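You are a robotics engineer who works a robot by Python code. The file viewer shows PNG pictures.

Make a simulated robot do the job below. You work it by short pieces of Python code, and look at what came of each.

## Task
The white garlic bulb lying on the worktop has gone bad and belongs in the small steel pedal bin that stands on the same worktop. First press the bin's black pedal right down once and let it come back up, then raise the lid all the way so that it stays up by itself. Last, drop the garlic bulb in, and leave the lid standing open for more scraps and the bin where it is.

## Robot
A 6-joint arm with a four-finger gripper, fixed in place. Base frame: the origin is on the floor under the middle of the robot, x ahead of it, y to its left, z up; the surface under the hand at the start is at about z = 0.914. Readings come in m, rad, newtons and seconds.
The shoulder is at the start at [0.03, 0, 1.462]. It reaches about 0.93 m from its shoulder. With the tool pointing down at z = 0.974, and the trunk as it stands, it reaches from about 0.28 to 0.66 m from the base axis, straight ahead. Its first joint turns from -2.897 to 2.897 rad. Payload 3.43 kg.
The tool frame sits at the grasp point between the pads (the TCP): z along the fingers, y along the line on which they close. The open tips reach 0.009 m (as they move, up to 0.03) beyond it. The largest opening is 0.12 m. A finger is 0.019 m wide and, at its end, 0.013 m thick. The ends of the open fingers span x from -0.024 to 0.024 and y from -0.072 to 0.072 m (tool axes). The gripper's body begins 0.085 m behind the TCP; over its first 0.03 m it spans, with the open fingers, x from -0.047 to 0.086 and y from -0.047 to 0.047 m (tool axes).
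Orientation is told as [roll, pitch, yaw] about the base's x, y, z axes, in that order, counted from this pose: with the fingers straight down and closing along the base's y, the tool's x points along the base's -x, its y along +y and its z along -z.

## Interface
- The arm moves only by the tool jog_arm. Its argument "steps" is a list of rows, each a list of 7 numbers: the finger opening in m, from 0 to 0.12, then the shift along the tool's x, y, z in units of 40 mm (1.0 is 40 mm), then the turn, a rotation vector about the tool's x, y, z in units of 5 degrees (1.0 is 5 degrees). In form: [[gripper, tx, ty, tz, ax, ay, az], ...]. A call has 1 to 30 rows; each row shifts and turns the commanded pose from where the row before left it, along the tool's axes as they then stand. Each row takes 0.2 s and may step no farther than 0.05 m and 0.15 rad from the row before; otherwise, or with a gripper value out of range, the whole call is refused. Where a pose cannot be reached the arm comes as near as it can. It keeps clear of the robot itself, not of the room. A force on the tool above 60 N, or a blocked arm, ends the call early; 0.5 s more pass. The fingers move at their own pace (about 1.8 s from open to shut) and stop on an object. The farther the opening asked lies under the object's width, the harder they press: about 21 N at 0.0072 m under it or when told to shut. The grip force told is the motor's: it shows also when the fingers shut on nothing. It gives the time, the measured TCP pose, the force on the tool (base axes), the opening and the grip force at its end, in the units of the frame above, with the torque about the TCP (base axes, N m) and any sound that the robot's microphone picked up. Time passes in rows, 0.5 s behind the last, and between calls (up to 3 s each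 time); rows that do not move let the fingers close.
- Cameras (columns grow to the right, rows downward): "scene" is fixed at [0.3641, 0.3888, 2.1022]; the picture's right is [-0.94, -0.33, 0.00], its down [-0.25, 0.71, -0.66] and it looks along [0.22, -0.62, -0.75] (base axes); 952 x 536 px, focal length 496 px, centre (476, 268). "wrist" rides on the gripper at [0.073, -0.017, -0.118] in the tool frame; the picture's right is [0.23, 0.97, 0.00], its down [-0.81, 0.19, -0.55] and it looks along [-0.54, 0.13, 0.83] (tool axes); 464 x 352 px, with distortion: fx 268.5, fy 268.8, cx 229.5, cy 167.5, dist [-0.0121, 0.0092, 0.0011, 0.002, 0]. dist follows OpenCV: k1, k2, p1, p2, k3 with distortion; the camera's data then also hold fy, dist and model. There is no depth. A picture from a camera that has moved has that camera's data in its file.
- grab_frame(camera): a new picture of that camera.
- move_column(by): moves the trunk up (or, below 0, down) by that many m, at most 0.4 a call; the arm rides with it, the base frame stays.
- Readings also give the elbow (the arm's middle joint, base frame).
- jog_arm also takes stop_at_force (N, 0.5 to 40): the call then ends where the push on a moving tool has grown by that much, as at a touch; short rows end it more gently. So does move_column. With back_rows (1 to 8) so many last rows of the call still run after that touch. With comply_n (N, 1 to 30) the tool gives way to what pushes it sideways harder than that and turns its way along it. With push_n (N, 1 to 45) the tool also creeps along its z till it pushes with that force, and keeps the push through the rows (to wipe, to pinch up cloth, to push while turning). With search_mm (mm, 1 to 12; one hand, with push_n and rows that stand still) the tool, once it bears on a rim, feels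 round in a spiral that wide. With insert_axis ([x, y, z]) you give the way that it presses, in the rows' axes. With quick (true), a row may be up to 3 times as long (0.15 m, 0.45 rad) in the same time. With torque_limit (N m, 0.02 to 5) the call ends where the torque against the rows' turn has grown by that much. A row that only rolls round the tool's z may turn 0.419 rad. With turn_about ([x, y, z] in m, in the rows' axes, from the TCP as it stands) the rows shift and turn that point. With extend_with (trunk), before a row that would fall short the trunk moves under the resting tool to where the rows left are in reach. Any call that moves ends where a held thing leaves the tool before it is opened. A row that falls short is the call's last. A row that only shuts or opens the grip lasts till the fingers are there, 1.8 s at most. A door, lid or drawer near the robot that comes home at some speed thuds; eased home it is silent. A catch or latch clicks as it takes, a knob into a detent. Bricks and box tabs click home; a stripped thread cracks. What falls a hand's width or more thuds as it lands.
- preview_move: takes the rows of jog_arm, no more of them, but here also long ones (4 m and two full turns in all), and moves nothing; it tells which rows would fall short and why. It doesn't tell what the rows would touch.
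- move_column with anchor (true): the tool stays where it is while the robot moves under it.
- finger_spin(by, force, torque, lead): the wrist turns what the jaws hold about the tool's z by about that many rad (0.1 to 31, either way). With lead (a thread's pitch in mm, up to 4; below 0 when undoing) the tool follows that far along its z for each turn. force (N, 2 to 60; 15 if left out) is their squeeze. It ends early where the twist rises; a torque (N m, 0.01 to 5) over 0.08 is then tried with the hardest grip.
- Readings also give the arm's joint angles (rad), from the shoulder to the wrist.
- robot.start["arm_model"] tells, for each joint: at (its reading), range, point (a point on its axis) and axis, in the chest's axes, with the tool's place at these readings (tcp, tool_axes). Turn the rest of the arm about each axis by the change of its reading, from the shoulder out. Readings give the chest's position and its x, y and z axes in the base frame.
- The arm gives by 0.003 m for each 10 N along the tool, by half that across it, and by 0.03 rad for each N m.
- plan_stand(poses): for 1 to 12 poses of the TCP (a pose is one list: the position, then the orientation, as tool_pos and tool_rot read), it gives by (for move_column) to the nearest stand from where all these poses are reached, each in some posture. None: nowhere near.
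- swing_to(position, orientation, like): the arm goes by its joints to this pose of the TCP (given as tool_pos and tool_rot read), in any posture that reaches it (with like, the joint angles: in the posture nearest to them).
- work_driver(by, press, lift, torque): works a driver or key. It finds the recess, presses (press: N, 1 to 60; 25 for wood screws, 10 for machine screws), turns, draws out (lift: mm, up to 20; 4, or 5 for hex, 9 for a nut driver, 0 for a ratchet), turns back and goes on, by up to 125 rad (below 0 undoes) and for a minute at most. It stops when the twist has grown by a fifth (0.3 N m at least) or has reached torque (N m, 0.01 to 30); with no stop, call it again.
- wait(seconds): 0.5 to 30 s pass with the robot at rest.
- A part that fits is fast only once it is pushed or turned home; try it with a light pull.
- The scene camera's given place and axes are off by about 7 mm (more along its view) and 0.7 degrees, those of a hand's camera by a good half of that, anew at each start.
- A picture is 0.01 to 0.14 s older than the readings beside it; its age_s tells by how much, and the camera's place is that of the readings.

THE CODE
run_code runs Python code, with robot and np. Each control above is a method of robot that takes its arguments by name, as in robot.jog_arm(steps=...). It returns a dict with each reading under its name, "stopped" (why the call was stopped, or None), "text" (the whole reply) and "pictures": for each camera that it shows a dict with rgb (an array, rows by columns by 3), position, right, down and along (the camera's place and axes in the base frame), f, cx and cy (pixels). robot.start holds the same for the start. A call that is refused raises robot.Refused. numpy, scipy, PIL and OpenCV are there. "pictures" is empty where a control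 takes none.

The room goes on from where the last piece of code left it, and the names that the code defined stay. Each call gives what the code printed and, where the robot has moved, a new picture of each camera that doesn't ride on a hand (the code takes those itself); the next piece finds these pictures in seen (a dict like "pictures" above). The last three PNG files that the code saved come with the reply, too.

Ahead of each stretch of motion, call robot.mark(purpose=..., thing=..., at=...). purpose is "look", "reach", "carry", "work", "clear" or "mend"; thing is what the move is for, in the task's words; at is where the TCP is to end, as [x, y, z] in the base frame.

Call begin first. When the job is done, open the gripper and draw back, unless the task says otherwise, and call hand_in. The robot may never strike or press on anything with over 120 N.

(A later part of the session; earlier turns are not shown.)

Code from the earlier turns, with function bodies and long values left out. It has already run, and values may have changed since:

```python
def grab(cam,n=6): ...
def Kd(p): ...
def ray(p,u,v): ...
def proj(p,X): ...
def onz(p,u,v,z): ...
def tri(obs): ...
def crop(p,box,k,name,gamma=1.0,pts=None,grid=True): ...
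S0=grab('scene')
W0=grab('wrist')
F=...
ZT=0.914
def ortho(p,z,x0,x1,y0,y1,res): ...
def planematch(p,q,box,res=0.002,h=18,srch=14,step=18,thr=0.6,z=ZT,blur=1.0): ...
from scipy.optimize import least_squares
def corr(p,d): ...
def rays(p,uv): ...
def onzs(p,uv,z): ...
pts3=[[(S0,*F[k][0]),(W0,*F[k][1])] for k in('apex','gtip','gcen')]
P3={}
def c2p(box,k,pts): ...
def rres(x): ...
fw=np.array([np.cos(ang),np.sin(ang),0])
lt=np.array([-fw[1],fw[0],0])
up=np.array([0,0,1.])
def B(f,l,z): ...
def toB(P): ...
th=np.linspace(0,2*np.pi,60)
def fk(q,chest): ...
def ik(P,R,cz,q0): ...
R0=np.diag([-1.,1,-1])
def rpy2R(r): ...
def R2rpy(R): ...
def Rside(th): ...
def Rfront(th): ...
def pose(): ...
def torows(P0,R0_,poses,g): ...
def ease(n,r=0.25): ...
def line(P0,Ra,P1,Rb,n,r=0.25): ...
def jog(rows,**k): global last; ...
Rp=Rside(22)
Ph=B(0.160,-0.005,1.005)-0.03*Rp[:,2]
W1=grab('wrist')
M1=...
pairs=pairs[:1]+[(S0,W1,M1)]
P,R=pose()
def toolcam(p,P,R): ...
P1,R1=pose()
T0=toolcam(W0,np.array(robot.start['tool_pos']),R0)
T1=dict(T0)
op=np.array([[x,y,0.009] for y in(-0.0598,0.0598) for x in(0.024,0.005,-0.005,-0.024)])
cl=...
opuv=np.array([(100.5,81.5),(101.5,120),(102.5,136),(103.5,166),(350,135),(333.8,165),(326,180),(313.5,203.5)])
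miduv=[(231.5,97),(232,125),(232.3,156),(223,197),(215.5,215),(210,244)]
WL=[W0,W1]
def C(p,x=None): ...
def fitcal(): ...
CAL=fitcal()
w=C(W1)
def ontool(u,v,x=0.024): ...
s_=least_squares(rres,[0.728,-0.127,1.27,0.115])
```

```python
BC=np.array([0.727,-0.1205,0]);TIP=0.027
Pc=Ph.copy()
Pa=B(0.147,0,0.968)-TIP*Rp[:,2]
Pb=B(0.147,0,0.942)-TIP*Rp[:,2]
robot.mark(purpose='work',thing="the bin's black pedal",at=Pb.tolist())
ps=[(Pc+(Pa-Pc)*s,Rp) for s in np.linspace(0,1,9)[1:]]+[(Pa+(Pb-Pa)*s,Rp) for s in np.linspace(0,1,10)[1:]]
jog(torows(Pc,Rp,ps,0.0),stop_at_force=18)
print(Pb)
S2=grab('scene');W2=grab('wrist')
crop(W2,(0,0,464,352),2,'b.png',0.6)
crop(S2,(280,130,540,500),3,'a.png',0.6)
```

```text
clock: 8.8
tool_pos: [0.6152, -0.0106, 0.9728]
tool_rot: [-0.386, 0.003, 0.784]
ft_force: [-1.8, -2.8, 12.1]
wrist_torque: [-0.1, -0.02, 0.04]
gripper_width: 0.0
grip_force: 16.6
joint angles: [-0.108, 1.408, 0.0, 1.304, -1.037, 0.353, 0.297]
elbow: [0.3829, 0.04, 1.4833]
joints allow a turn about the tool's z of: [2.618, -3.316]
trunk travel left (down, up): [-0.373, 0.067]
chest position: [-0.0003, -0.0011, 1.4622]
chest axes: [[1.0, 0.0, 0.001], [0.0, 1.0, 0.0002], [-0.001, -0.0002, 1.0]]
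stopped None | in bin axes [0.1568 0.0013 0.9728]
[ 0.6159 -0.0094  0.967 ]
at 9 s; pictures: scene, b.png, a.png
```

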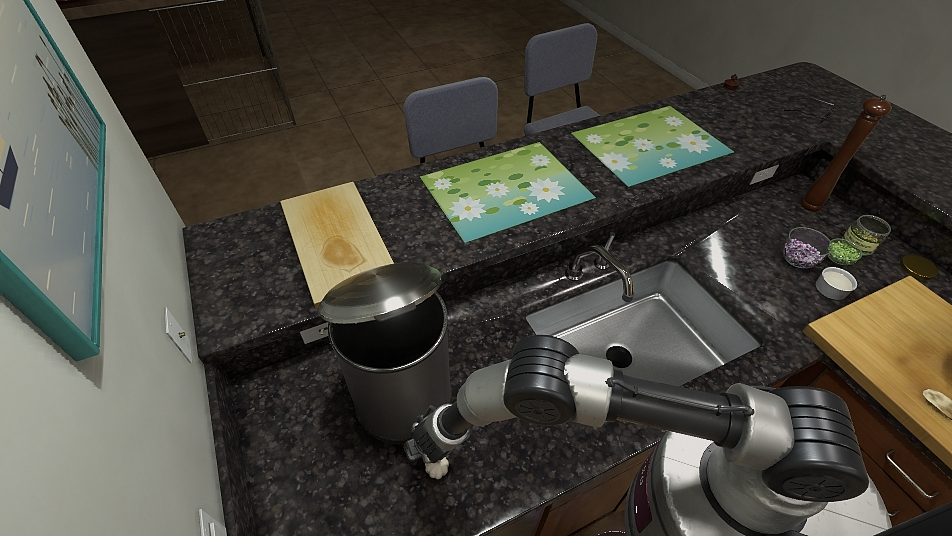

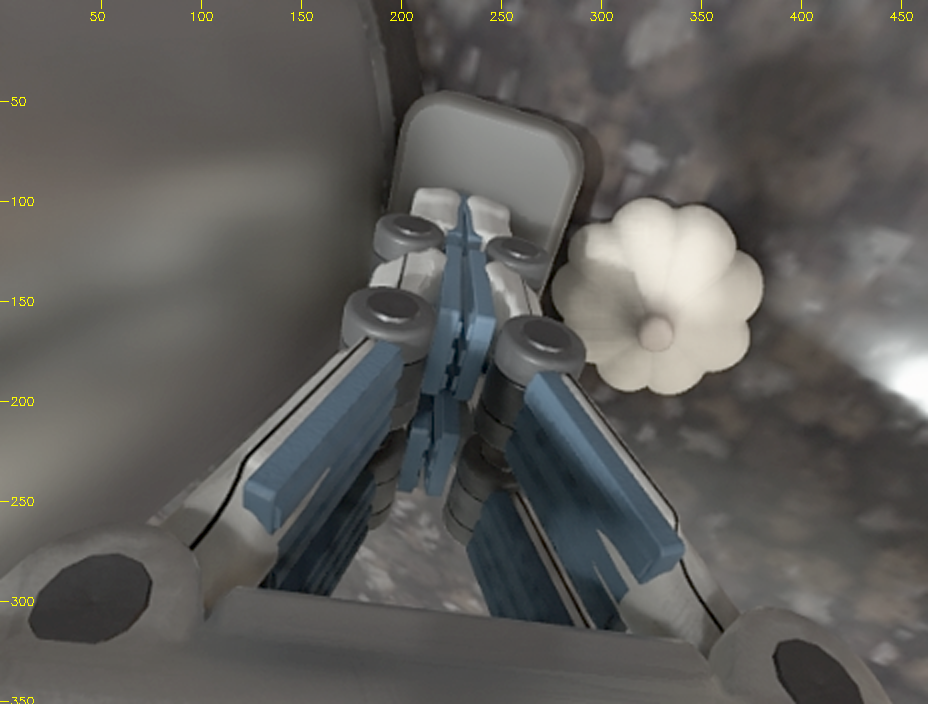

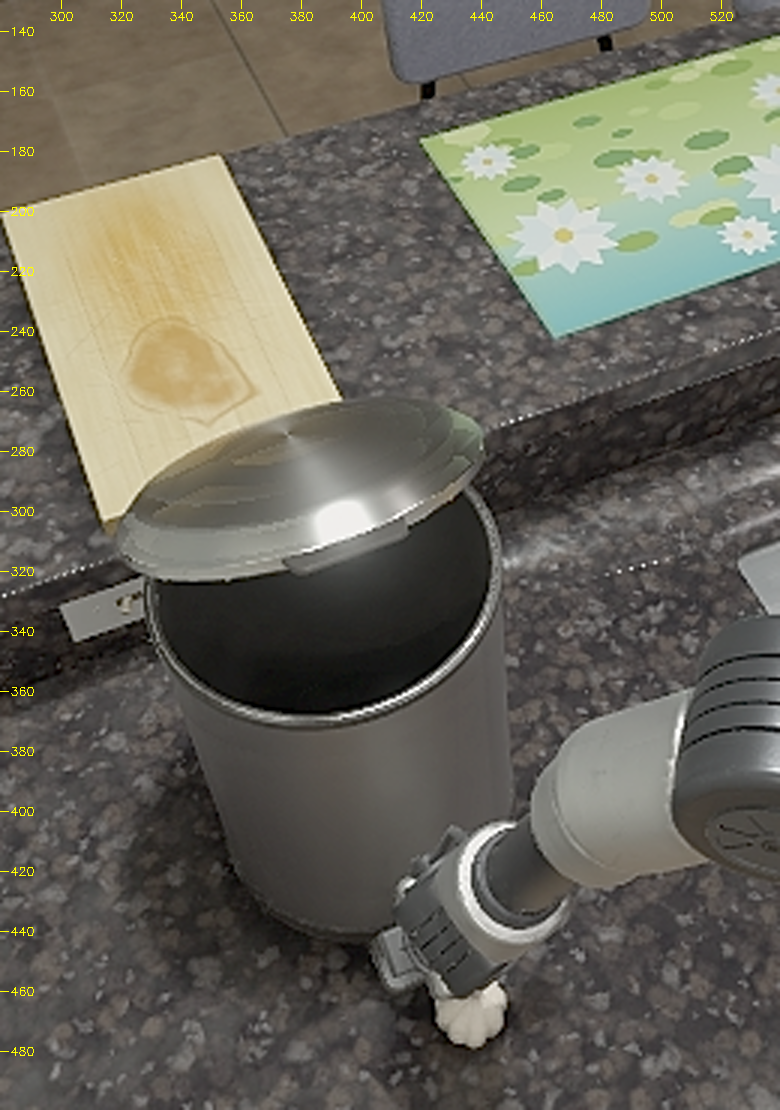

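```python
HF,HZ=-0.124,1.269
def lidpt(a,r,l,h=0,hf=None,hz=None):
    hf=HF if hf is None else hf;hz=HZ if hz is None else hz
    t=np.radians(a);return B(hf+r*np.cos(t)-h*np.sin(t),l,hz+r*np.sin(t)+h*np.cos(t))
def lidang(p,obs):
    def r(x):
        o=[]
        for k,uv in obs.items():
            f,l,z=toB(P3[k]);o+=list(proj(C(p),lidpt(x[0],f-HF,l,z-HZ))[0]-uv)
        return o
    s=least_squares(r,[50.]);return s.x,s.fun
print(lidang(S2,{'tab_near':(416,307),'tab_far':(378.5,321),'apex':(375.5,274)}))
robot.mark(purpose='work',thing="the bin's black pedal",at=(Pb-0.019*up).tolist())
ps=[(Pb-0.019*up*s,Rp) for s in np.linspace(0,1,9)[1:]]
jog(torows(Pb,Rp,ps,0.0),stop_at_force=12)
S3=grab('scene');W3=grab('wrist')
crop(W3,(0,0,464,352),2,'b.png',0.6)
crop(S3,(280,130,540,500),3,'a.png',0.6)
```

```text
(array([30.9833]), array([-0.4088,  1.3464,  0.4735, -1.7964,  0.5217,  0.8461]))
clock: 10.9
tool_pos: [0.616, -0.0113, 0.9567]
tool_rot: [-0.389, 0.002, 0.783]
ft_force: [-2.3, -3.3, 17.6]
wrist_torque: [-0.11, 0.03, -0.01]
gripper_width: 0.0
grip_force: 16.1
joint angles: [-0.108, 1.456, 0.0, 1.258, -1.047, 0.349, 0.305]
elbow: [0.3858, 0.0381, 1.4673]
joints allow a turn about the tool's z of: [2.618, -3.316]
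trunk travel left (down, up): [-0.373, 0.067]
chest position: [-0.002, -0.001, 1.4619]
chest axes: [[1.0, 0.0, 0.0015], [0.0, 1.0, 0.0002], [-0.0015, -0.0002, 1.0]]
heard: click
stopped None | in bin axes [0.1557 0.0013 0.9567]
at 11 s; pictures: scene, b.png, a.png
```

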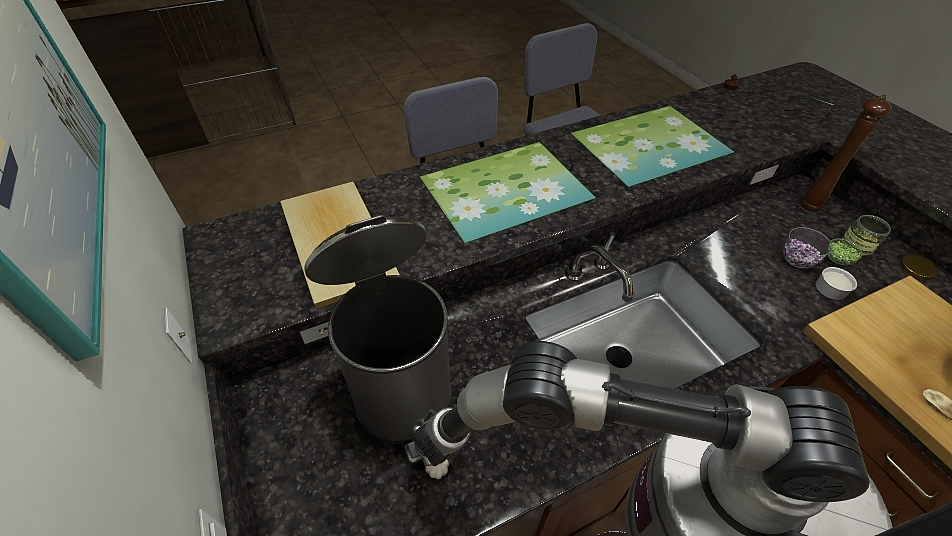

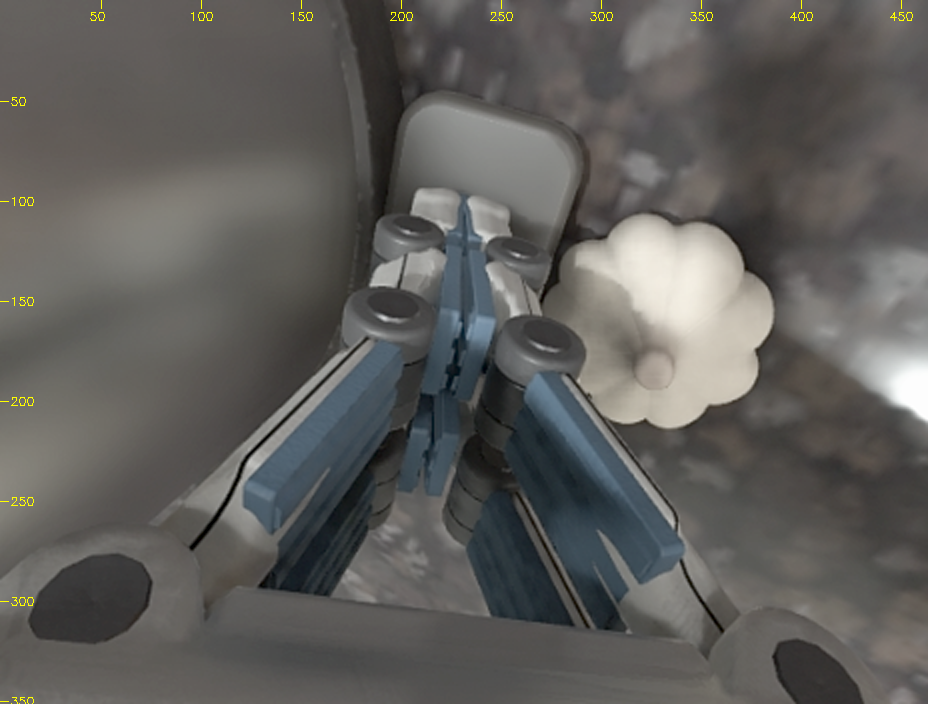

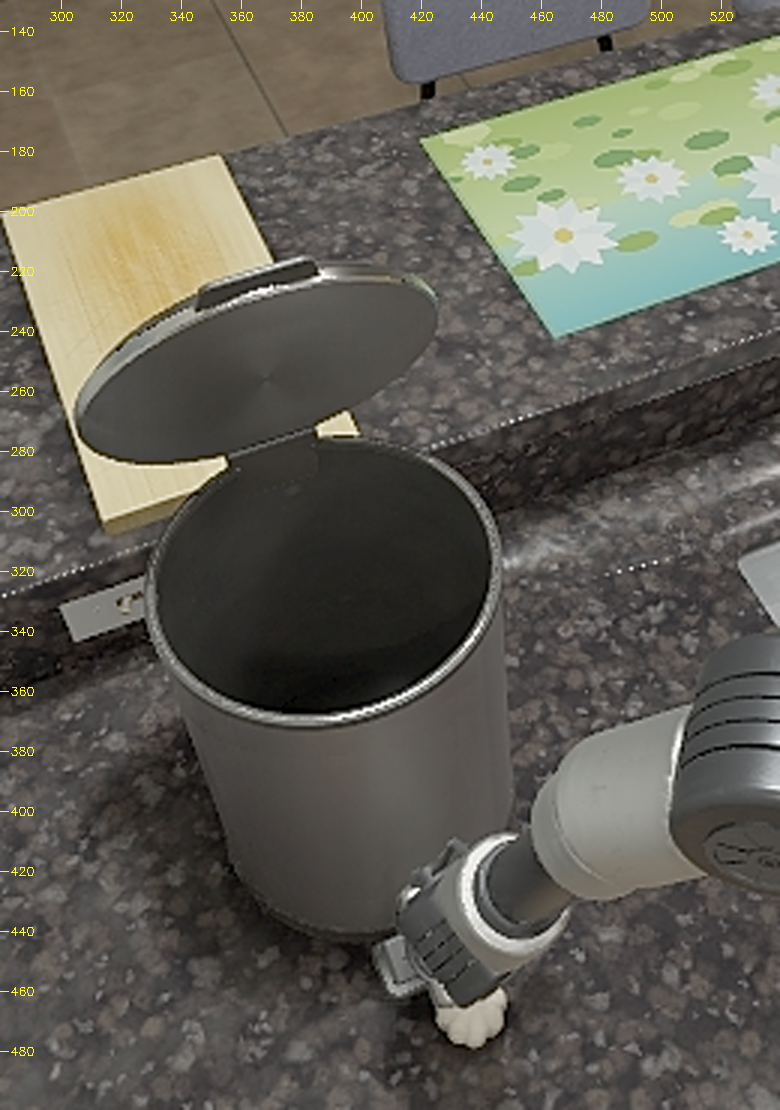

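```python
print(lidang(S3,{'tab_near':(382,215),'tab_far':(346,226)}))
Pb2=Pb-0.019*up;Pb3=Pb2-0.004*up
robot.mark(purpose='work',thing="the bin's black pedal",at=Pb3.tolist())
ps=[(Pb2+(Pb3-Pb2)*s,Rp) for s in (0.5,1)]
jog(torows(Pb2,Rp,ps,0.0),stop_at_force=12)
S4=grab('scene');W4=grab('wrist')
crop(W4,(0,0,464,352),2,'b.png',0.6)
crop(S4,(280,130,540,500),3,'a.png',0.6)
```

```text
(array([68.5645]), array([ 2.1837,  0.9694,  0.2301, -1.8931]))
clock: 11.7
tool_pos: [0.6164, -0.0109, 0.9551]
tool_rot: [-0.391, 0.003, 0.781]
ft_force: [-4.7, -3.2, 26.6]
wrist_torque: [-0.15, 0.08, -0.01]
gripper_width: 0.0
grip_force: 16.2
joint angles: [-0.108, 1.461, 0.0, 1.248, -1.038, 0.354, 0.297]
elbow: [0.3807, 0.0383, 1.4643]
joints allow a turn about the tool's z of: [2.618, -3.316]
trunk travel left (down, up): [-0.373, 0.067]
chest position: [-0.0047, 0.0002, 1.462]
chest axes: [[1.0, 0.0, 0.0025], [0.0, 1.0, 0.0002], [-0.0025, -0.0002, 1.0]]
stopped None | in bin axes [0.1557 0.0007 0.9551]
at 12 s; pictures: scene, b.png, a.png
```

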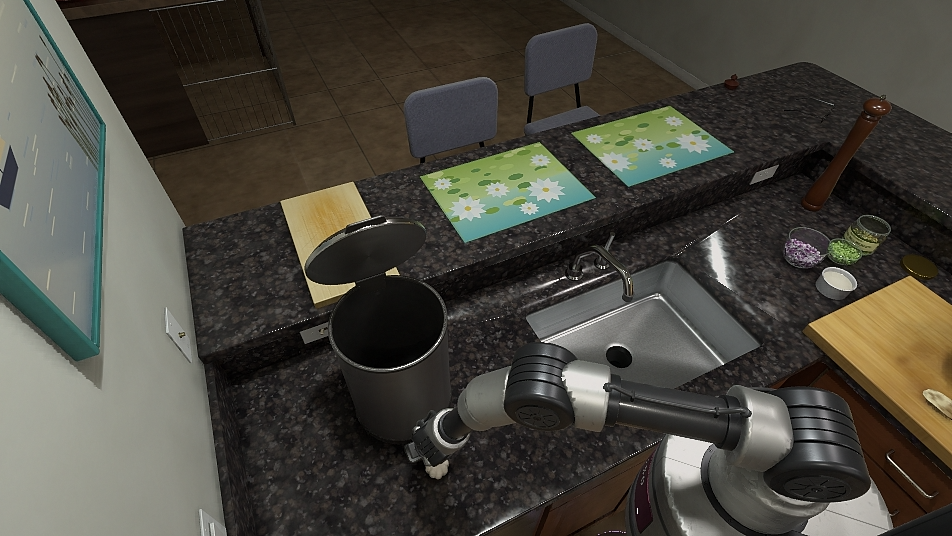

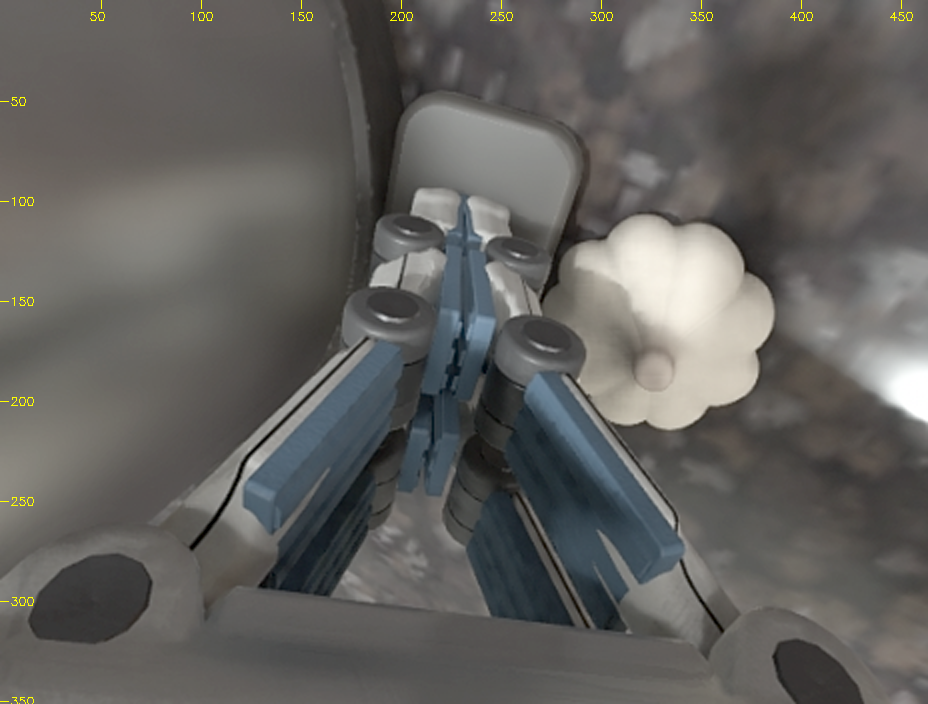

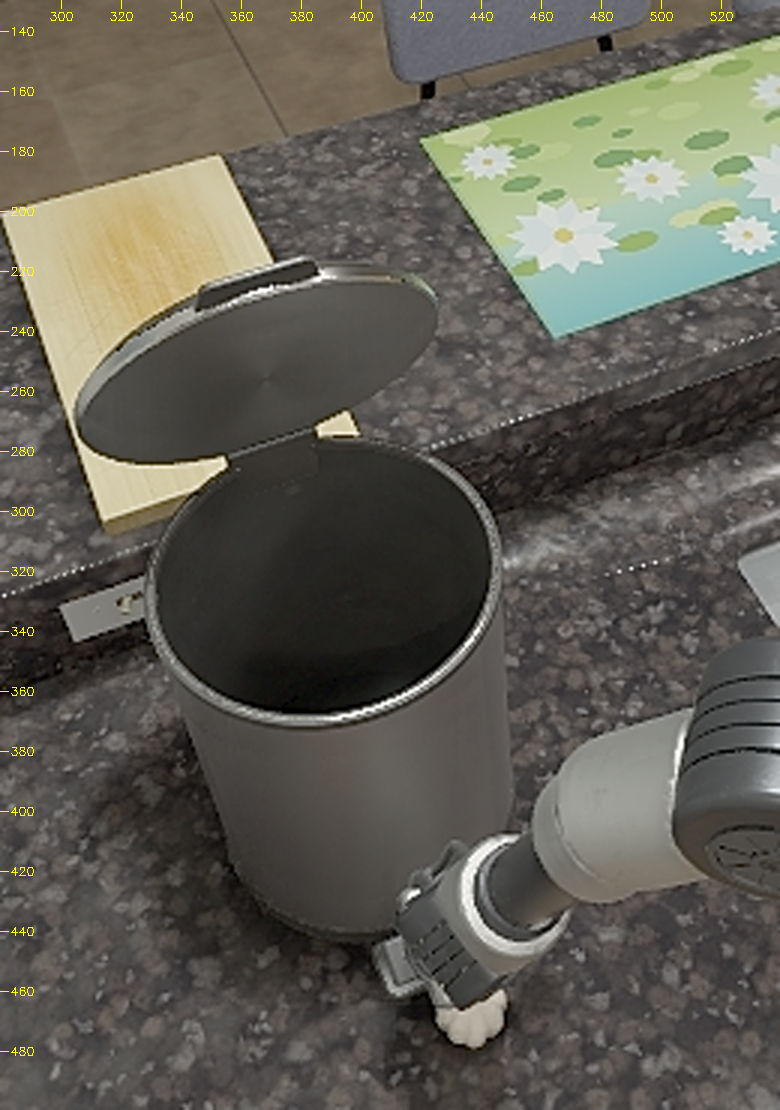

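```python
Pr=Pb3+0.048*up
robot.mark(purpose='clear',thing="the bin's black pedal",at=Pr.tolist())
ps=[(Pb3+up*d/1000,Rp) for d in (6,12,17,22,27,31,34.5,37.5,40,42.5,45,48)]
jog(torows(Pb3,Rp,ps,0.0))
S5=grab('scene',3);W5=grab('wrist',3)
t0=toB(Pr+TIP*Rp[:,2]);t1=np.array([0.137,0,1.228])
ps=[]
for s in ease(16):
    t=t0+(t1-t0)*s+np.array([0.015*np.sin(np.pi*s),0,0]);Rr=Rside(22+68*s)
    ps.append((B(*t)-TIP*Rr[:,2],Rr))
Pk,Rk=ps[-1]
robot.mark(purpose='reach',thing="the bin's lid",at=Pk.tolist())
jog(torows(Pr,Rp,ps,0.0));print(Pk,R2rpy(Rk))
S6=grab('scene');W6=grab('wrist')
crop(W5,(0,0,464,352),2,'c.png',0.6)
crop(W6,(0,0,464,352),3,'b.png',0.6)
crop(S6,(280,230,540,536),4,'a.png',0.6)
```

```text
clock: 14.4
tool_pos: [0.6153, -0.0094, 0.9904]
tool_rot: [-0.381, 0.002, 0.785]
ft_force: [-0.6, -0.8, 0.1]
wrist_torque: [-0.02, -0.01, -0.04]
gripper_width: 0.0
grip_force: 16.4
joint angles: [-0.106, 1.353, 0.0, 1.358, -1.028, 0.347, 0.284]
elbow: [0.3787, 0.0395, 1.5009]
joints allow a turn about the tool's z of: [2.618, -3.316]
trunk travel left (down, up): [-0.373, 0.067]
chest position: [0.0002, -0.0008, 1.4621]
chest axes: [[1.0, 0.0, 0.0], [0.0, 1.0, 0.0], [0.0, 0.0, 1.0]]
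heard: thud
stopped None | in bin axes [0.1575 0.0004 0.9904]
clock: 18.1
tool_pos: [0.6116, -0.0047, 1.2277]
tool_rot: [-1.572, -0.001, 0.787]
ft_force: [0.1, 0.5, 0.0]
wrist_torque: [0.0, 0.01, 0.01]
gripper_width: 0.0
grip_force: 16.2
joint angles: [-0.398, 1.239, 0.0, 1.728, -1.955, 1.506, 1.408]
elbow: [0.3514, 0.1336, 1.5439]
joints allow a turn about the tool's z of: [1.571, -4.363]
trunk travel left (down, up): [-0.373, 0.067]
chest position: [0.0002, -0.0009, 1.4621]
chest axes: [[1.0, 0.0, 0.0], [0.0, 1.0, 0.0001], [0.0, -0.0001, 1.0]]
stopped None | in bin axes [ 0.1635 -0.0003  1.2277]
[ 0.611  -0.0045  1.228 ] [-1.5708  0.      0.7854]
at 18 s; pictures: scene, c.png, b.png, a.png
```

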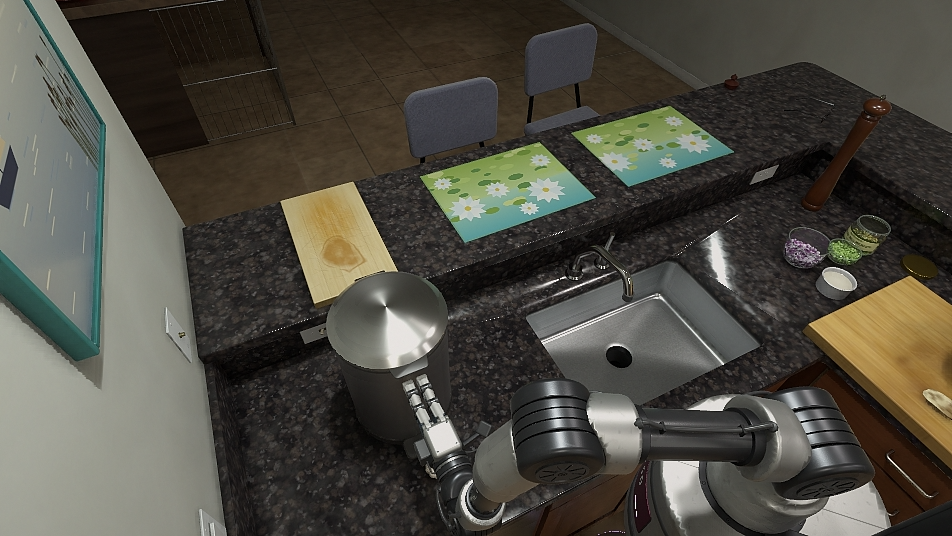

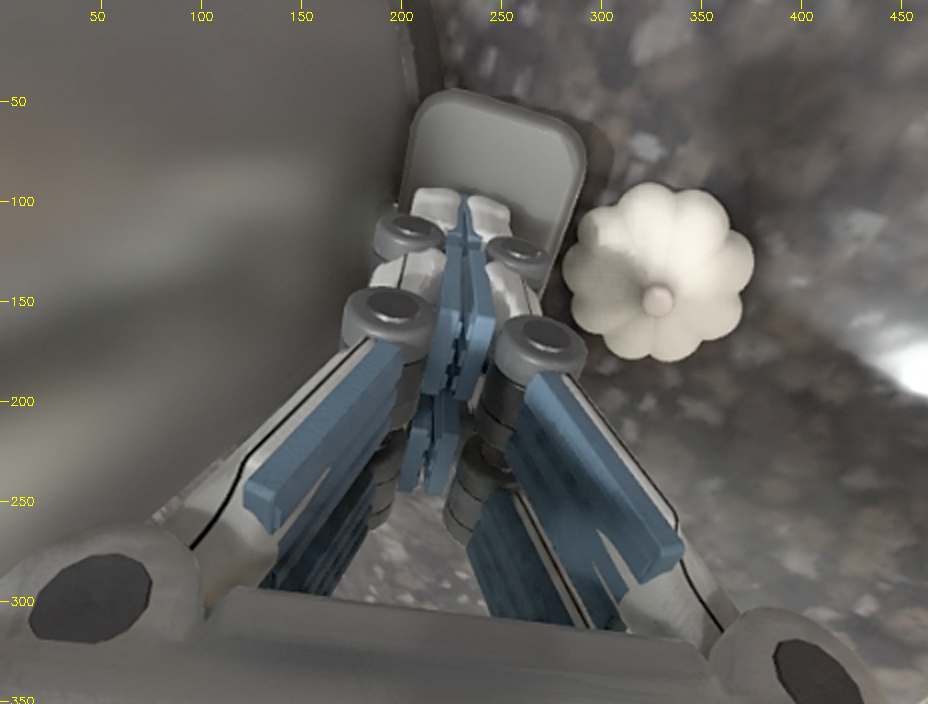

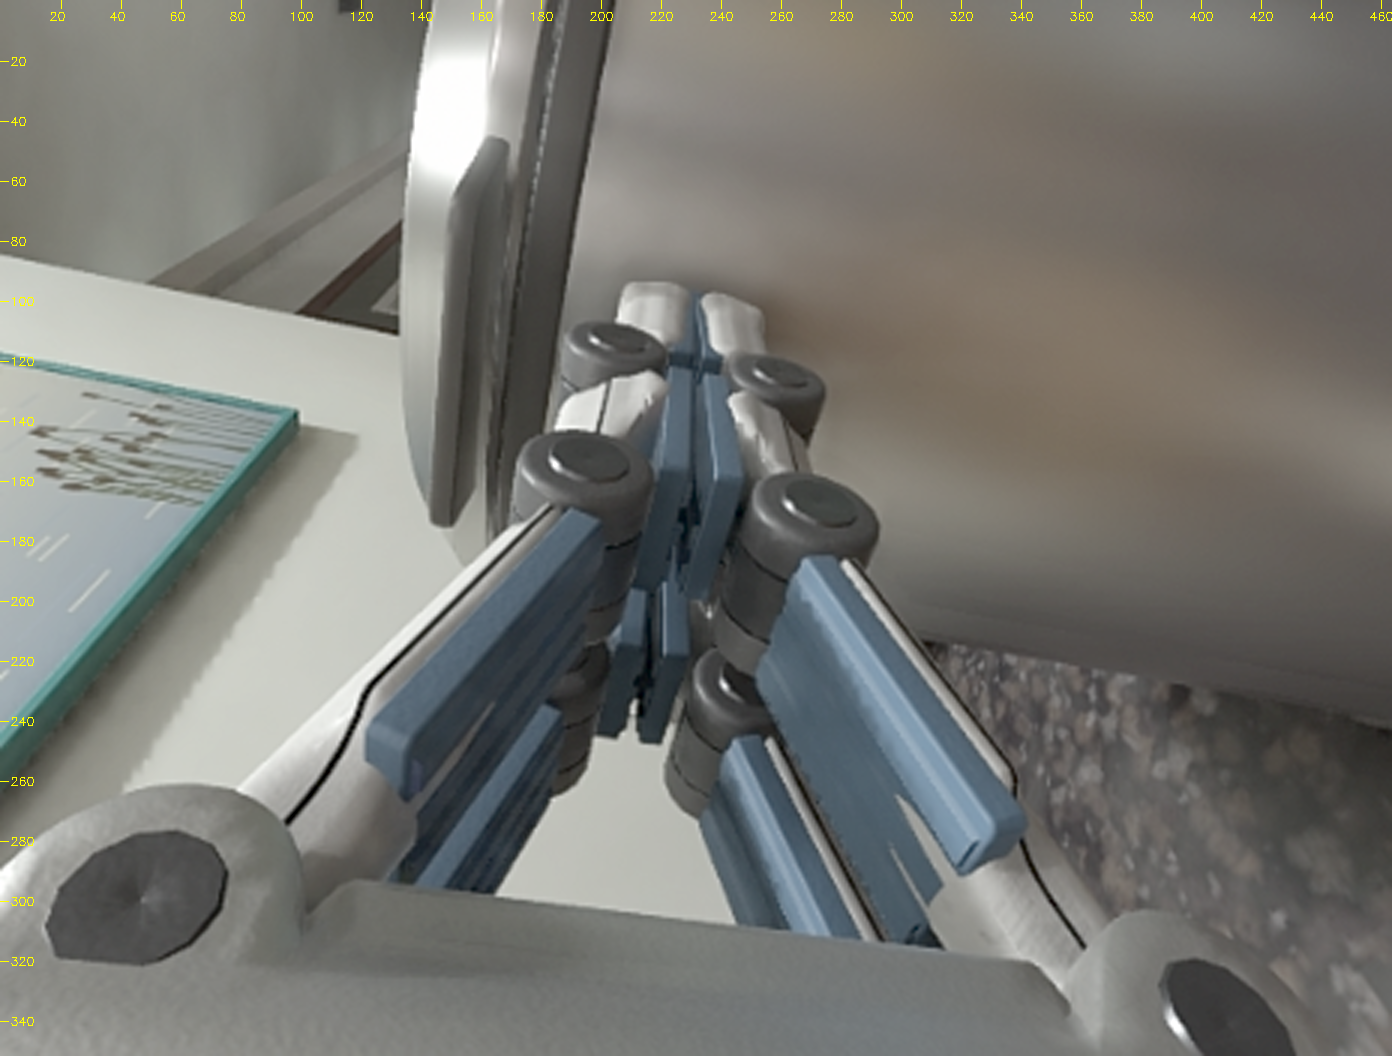

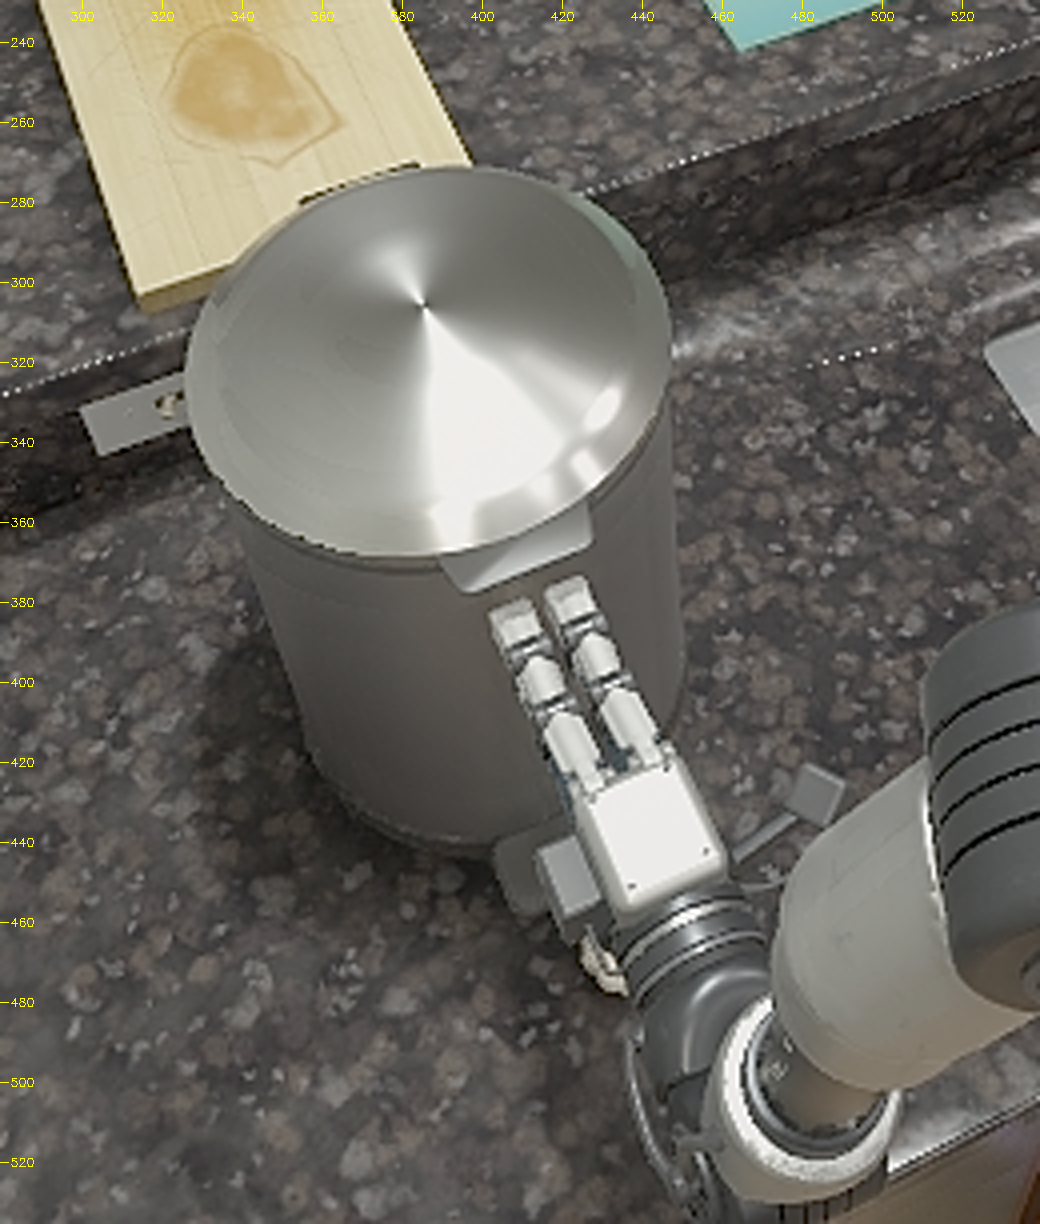

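```python
s6,w6=C(S6),C(W6)
for n,a,b in [('tip near top',(424.3,372.5),(207.5,94)),('tab near front top',(428,365.5),(150,64)),('tab far front top',(395.6,378.5),(142.5,175)),('tab near root top',(426,355),(162,45.5))]:
    X,e=tri([(s6,*a),(w6,*b)]);print(n,toB(X),e)
for n,uv,z in [('tipnear',(424.3,372.5),1.2405),('tipfar',(401.3,382.3),1.2405),('tabn',(428,365.5),1.271),('tabf',(395.6,378.5),1.271)]: print(n,toB(onz(s6,*uv,z)))
def oncyl(p,u,v,rad):
    o,r=ray(p,u,v);d=(o-BC)[:2];a=r[:2]@r[:2];b=d@r[:2];c=d@d-rad**2
    return toB(o+r*(-b-np.sqrt(b*b-a*c))/a)
for n,uv in dict(band_low=(187.5,100),band_top=(173,100),lid_low=(167,100)).items(): print(n,oncyl(w6,*uv,0.123))
for uv in [(320,214),(450,238)]:
    o,r=ray(w6,*uv);n=np.array([-r[1],r[0]]);n/=np.linalg.norm(n);print('silhouette dist',(o-BC)[:2]@n,n@fw[:2],n@lt[:2])
tab=np.array([B(f,l,z) for f,l in((0.1425,0.033),(0.1425,-0.033),(0.119,0.037)) for z in(1.266,1.271)])
P,R=pose()
tp=np.array([P+R@[x,-0.0125,TIP] for x in(-0.024,0.024)])
crop(w6,(110,20,290,200),6,'b.png',0.7,np.vstack([tab,tp]))
crop(s6,(370,335,460,425),12,'a.png',0.7,np.vstack([tab,tp]))
crop(S4,(295,200,455,300),8,'c.png',0.5)
```

```text
tip near top [0.1373 0.0246 1.2398] [0.0004, 0.0004]
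tab near front top [0.142  0.0332 1.2685] [0.0006, 0.0006]
tab far front top [ 0.142  -0.0323  1.2684] [0.0006, 0.0006]
tab near root top [0.1186 0.038  1.2682] [0.0003, 0.0003]
tipnear [0.1375 0.0249 1.2405]
tipfar [ 0.1387 -0.0231  1.2405]
tabn [0.1437 0.0322 1.271 ]
tabf [ 0.1439 -0.033   1.271 ]
band_low [0.1223 0.0131 1.2503]
band_top [0.1225 0.0112 1.2585]
lid_low [0.1226 0.0105 1.2619]
silhouette dist 0.11836660064182734 0.6323984015630548 -0.7746433125642364
silhouette dist 0.11895773688848157 0.634182483348292 -0.7731834050302641
at 18 s; pictures: b.png, a.png, c.png
```

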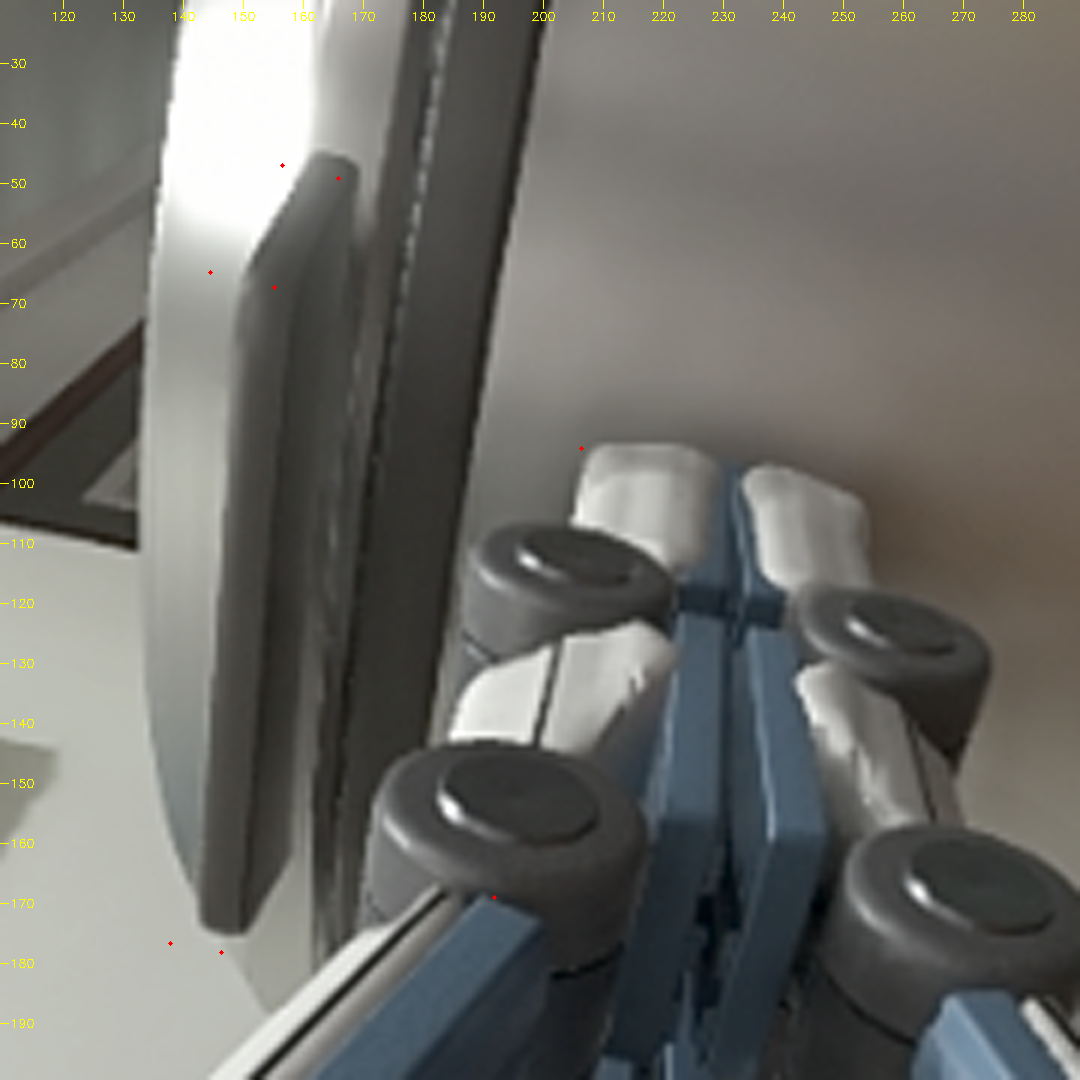

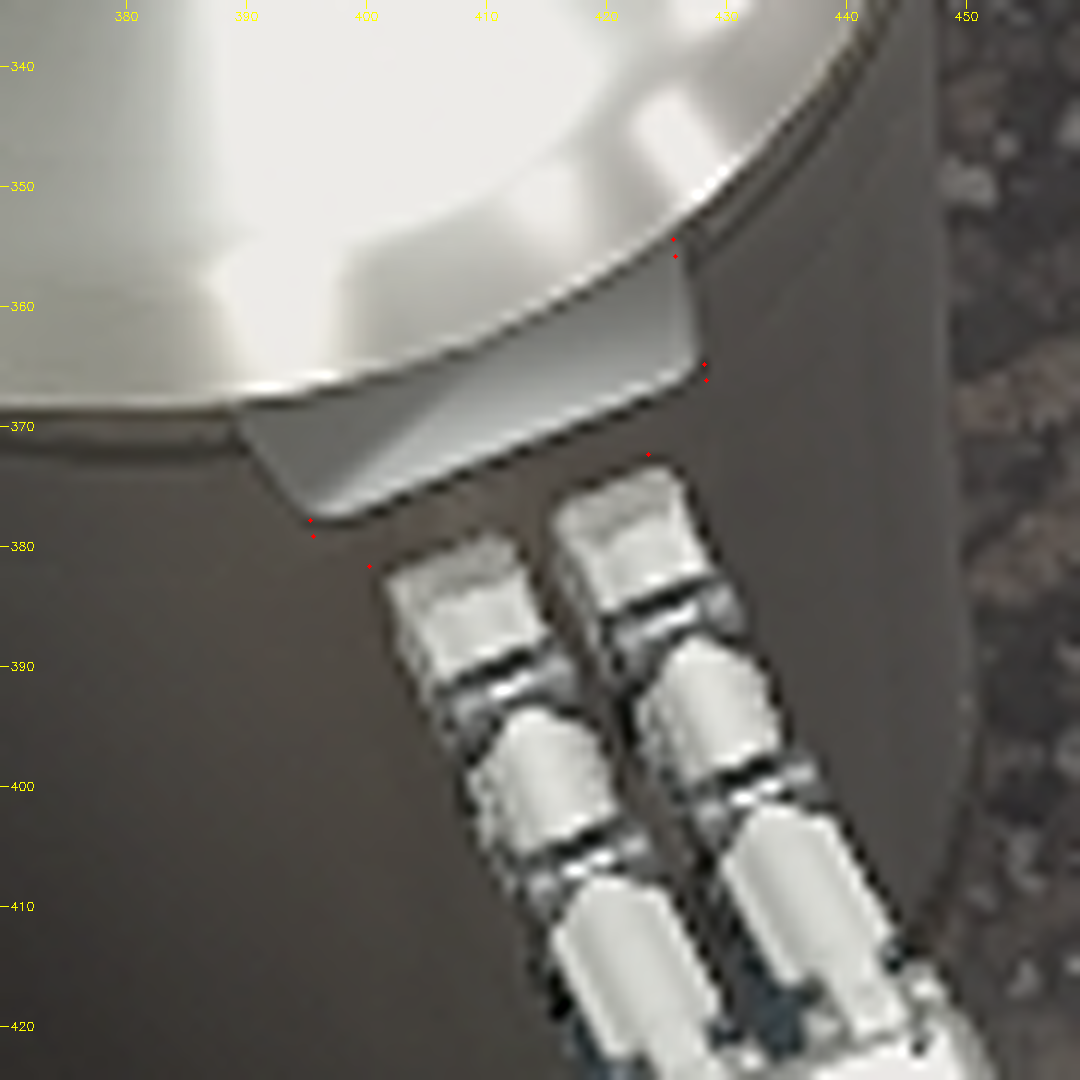

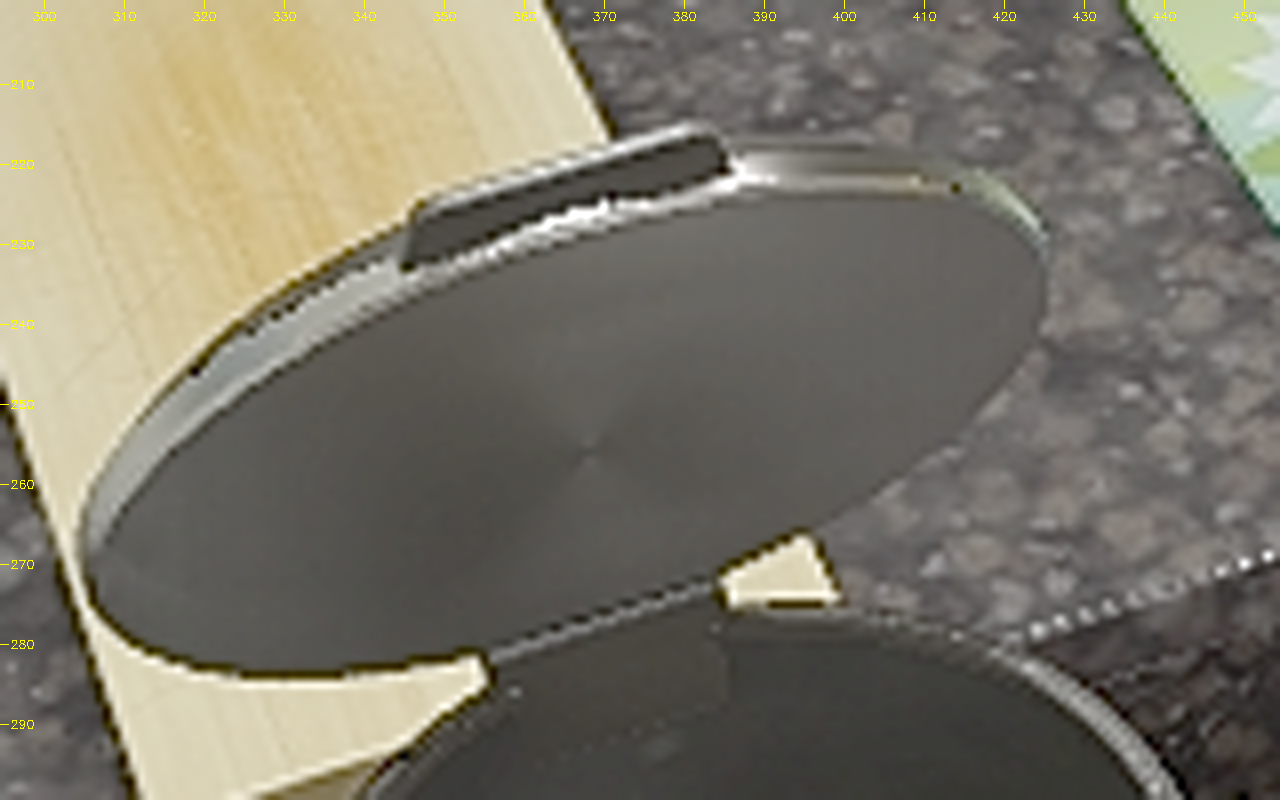

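```python
feat={'tn':(0.142,0.0332,1.2685),'tf':(0.142,-0.0325,1.2685),'rn':(0.1175,0.038,1.2645),'rf':(0.1175,-0.038,1.2645),'uc':(-0.001,0,1.261),'ap':(-0.002,0,1.302)}
obs=[{'tn':(416,306),'tf':(378.5,319.5),'ap':(375.5,274)},{'tn':(382,213.8),'tf':(345.5,225),'rn':(386,221),'rf':(344.5,233.3),'uc':(368.2,256.3)}]
sc_=C(S0)
print(toB(onz(sc_,*F['apex'][0],1.302)))
def hr(x):
    o=[]
    for a,ob in zip(x[2:],obs):
        for k,uv in ob.items():
            f,l,z=feat[k];o+=list(proj(sc_,lidpt(a,f-x[0],l,z-x[1],x[0],x[1]))[0]-uv)
    return np.r_[o,(x[0]+0.124)/0.02,(x[1]-1.265)/0.02]
s_=least_squares(hr,[-0.124,1.265,31,68],x_scale=[.01,.01,1,1]);print(s_.x,s_.fun,0.5*np.sqrt(np.diag(np.linalg.inv(s_.jac.T@s_.jac))))
for uv in [(370,276.2),(369.5,275)]:
    for z in(1.26,1.265,1.27): print(toB(onz(sc_,*uv,z)))
hf,hz,_,a=s_.x
pts=np.array([lidpt(a,-0.001+0.1235*np.cos(t)-hf,0.1235*np.sin(t),1.261-hz,hf,hz) for t in th]+[B(-0.001+0.1215*np.cos(t),0.1215*np.sin(t),1.259) for t in th])
crop(C(S4),(295,200,455,380),6,'c.png',0.5,pts)
```

```text
[-0.003   0.0002  1.302 ]
[-0.1225  1.2577 30.8434 69.2021] [-1.306   0.3462  0.4624 -0.4117  0.086   0.6378  0.3156 -0.0562  0.5055 -0.653  -0.2976  0.3684  0.2138  0.2572  0.1261 -0.3717  0.0752 -0.3642] [0.0016 0.0025 0.2798 0.4849]
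[-0.1301  0.0012  1.26  ]
[-0.1256  0.0006  1.265 ]
[-0.1211 -0.0001  1.27  ]
[-0.134   0.0013  1.26  ]
[-0.1294  0.0006  1.265 ]
[-0.1249  0.      1.27  ]
at 18 s; pictures: c.png
```

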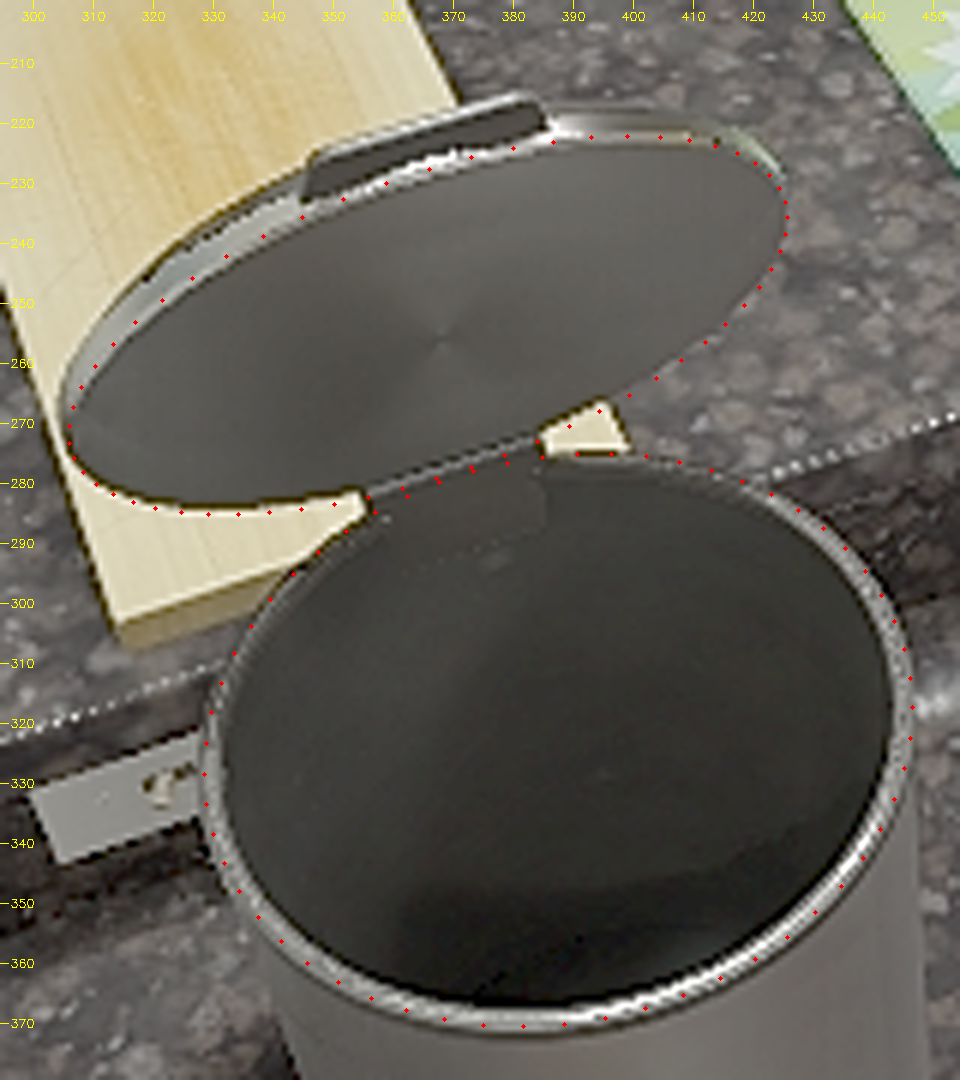

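```python
HF,HZ=-0.123,1.260
Rk=Rside(90)
def lidtcp(a):
    r=np.interp(a,[0,10,50,85,110],[0.2555,0.2545,0.2535,0.246,0.244]);t=np.radians(a)
    return B(HF+r*np.cos(t)-0.006+TIP,0,HZ+r*np.sin(t)-0.0065)
ps=[(B(0.132+TIP,0,1.232),Rk),(B(0.1275+TIP,0,1.238),Rk),(B(0.1265+TIP,0,1.246),Rk)]
angs=[0,2,4.5,7.5,11,15,19.5,24,29,34,39,44,49,54,59,64,68.5,73,77,80.5,83,85,86]
ps+=[(lidtcp(a),Rk) for a in angs]
rows=torows(Pk,Rk,ps,0.0)
pv=robot.preview_move(steps=rows)['text'];print(pv)
if 'every row' in pv:
    robot.mark(purpose='work',thing="the bin's lid",at=ps[-1][0].tolist())
    jog(rows);Pl=ps[-1][0];print(Pl)
S7=grab('scene');W7=grab('wrist')
crop(W7,(0,0,464,352),2,'b.png',0.6)
crop(S7,(260,110,560,500),3,'a.png',0.6)
```

```text
every row is in reach
clock: 23.6
tool_pos: [0.7869, -0.1815, 1.4975]
tool_rot: [-1.572, 0.003, 0.784]
ft_force: [0.3, 0.6, 0.1]
wrist_torque: [0.0, 0.02, -0.02]
gripper_width: 0.0
grip_force: 16.9
joint angles: [0.009, 0.878, 0.0, 1.321, -2.114, 0.956, 0.805]
elbow: [0.3267, -0.0037, 1.6582]
joints allow a turn about the tool's z of: [2.094, -3.665]
trunk travel left (down, up): [-0.373, 0.067]
chest position: [0.0003, -0.0009, 1.4621]
chest axes: [[1.0, 0.0, -0.0001], [0.0, 1.0, 0.0], [0.0001, 0.0, 1.0]]
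stopped None | in bin axes [-0.0855  0.0008  1.4975]
[ 0.787  -0.1805  1.4988]
at 24 s; pictures: scene, b.png, a.png
```

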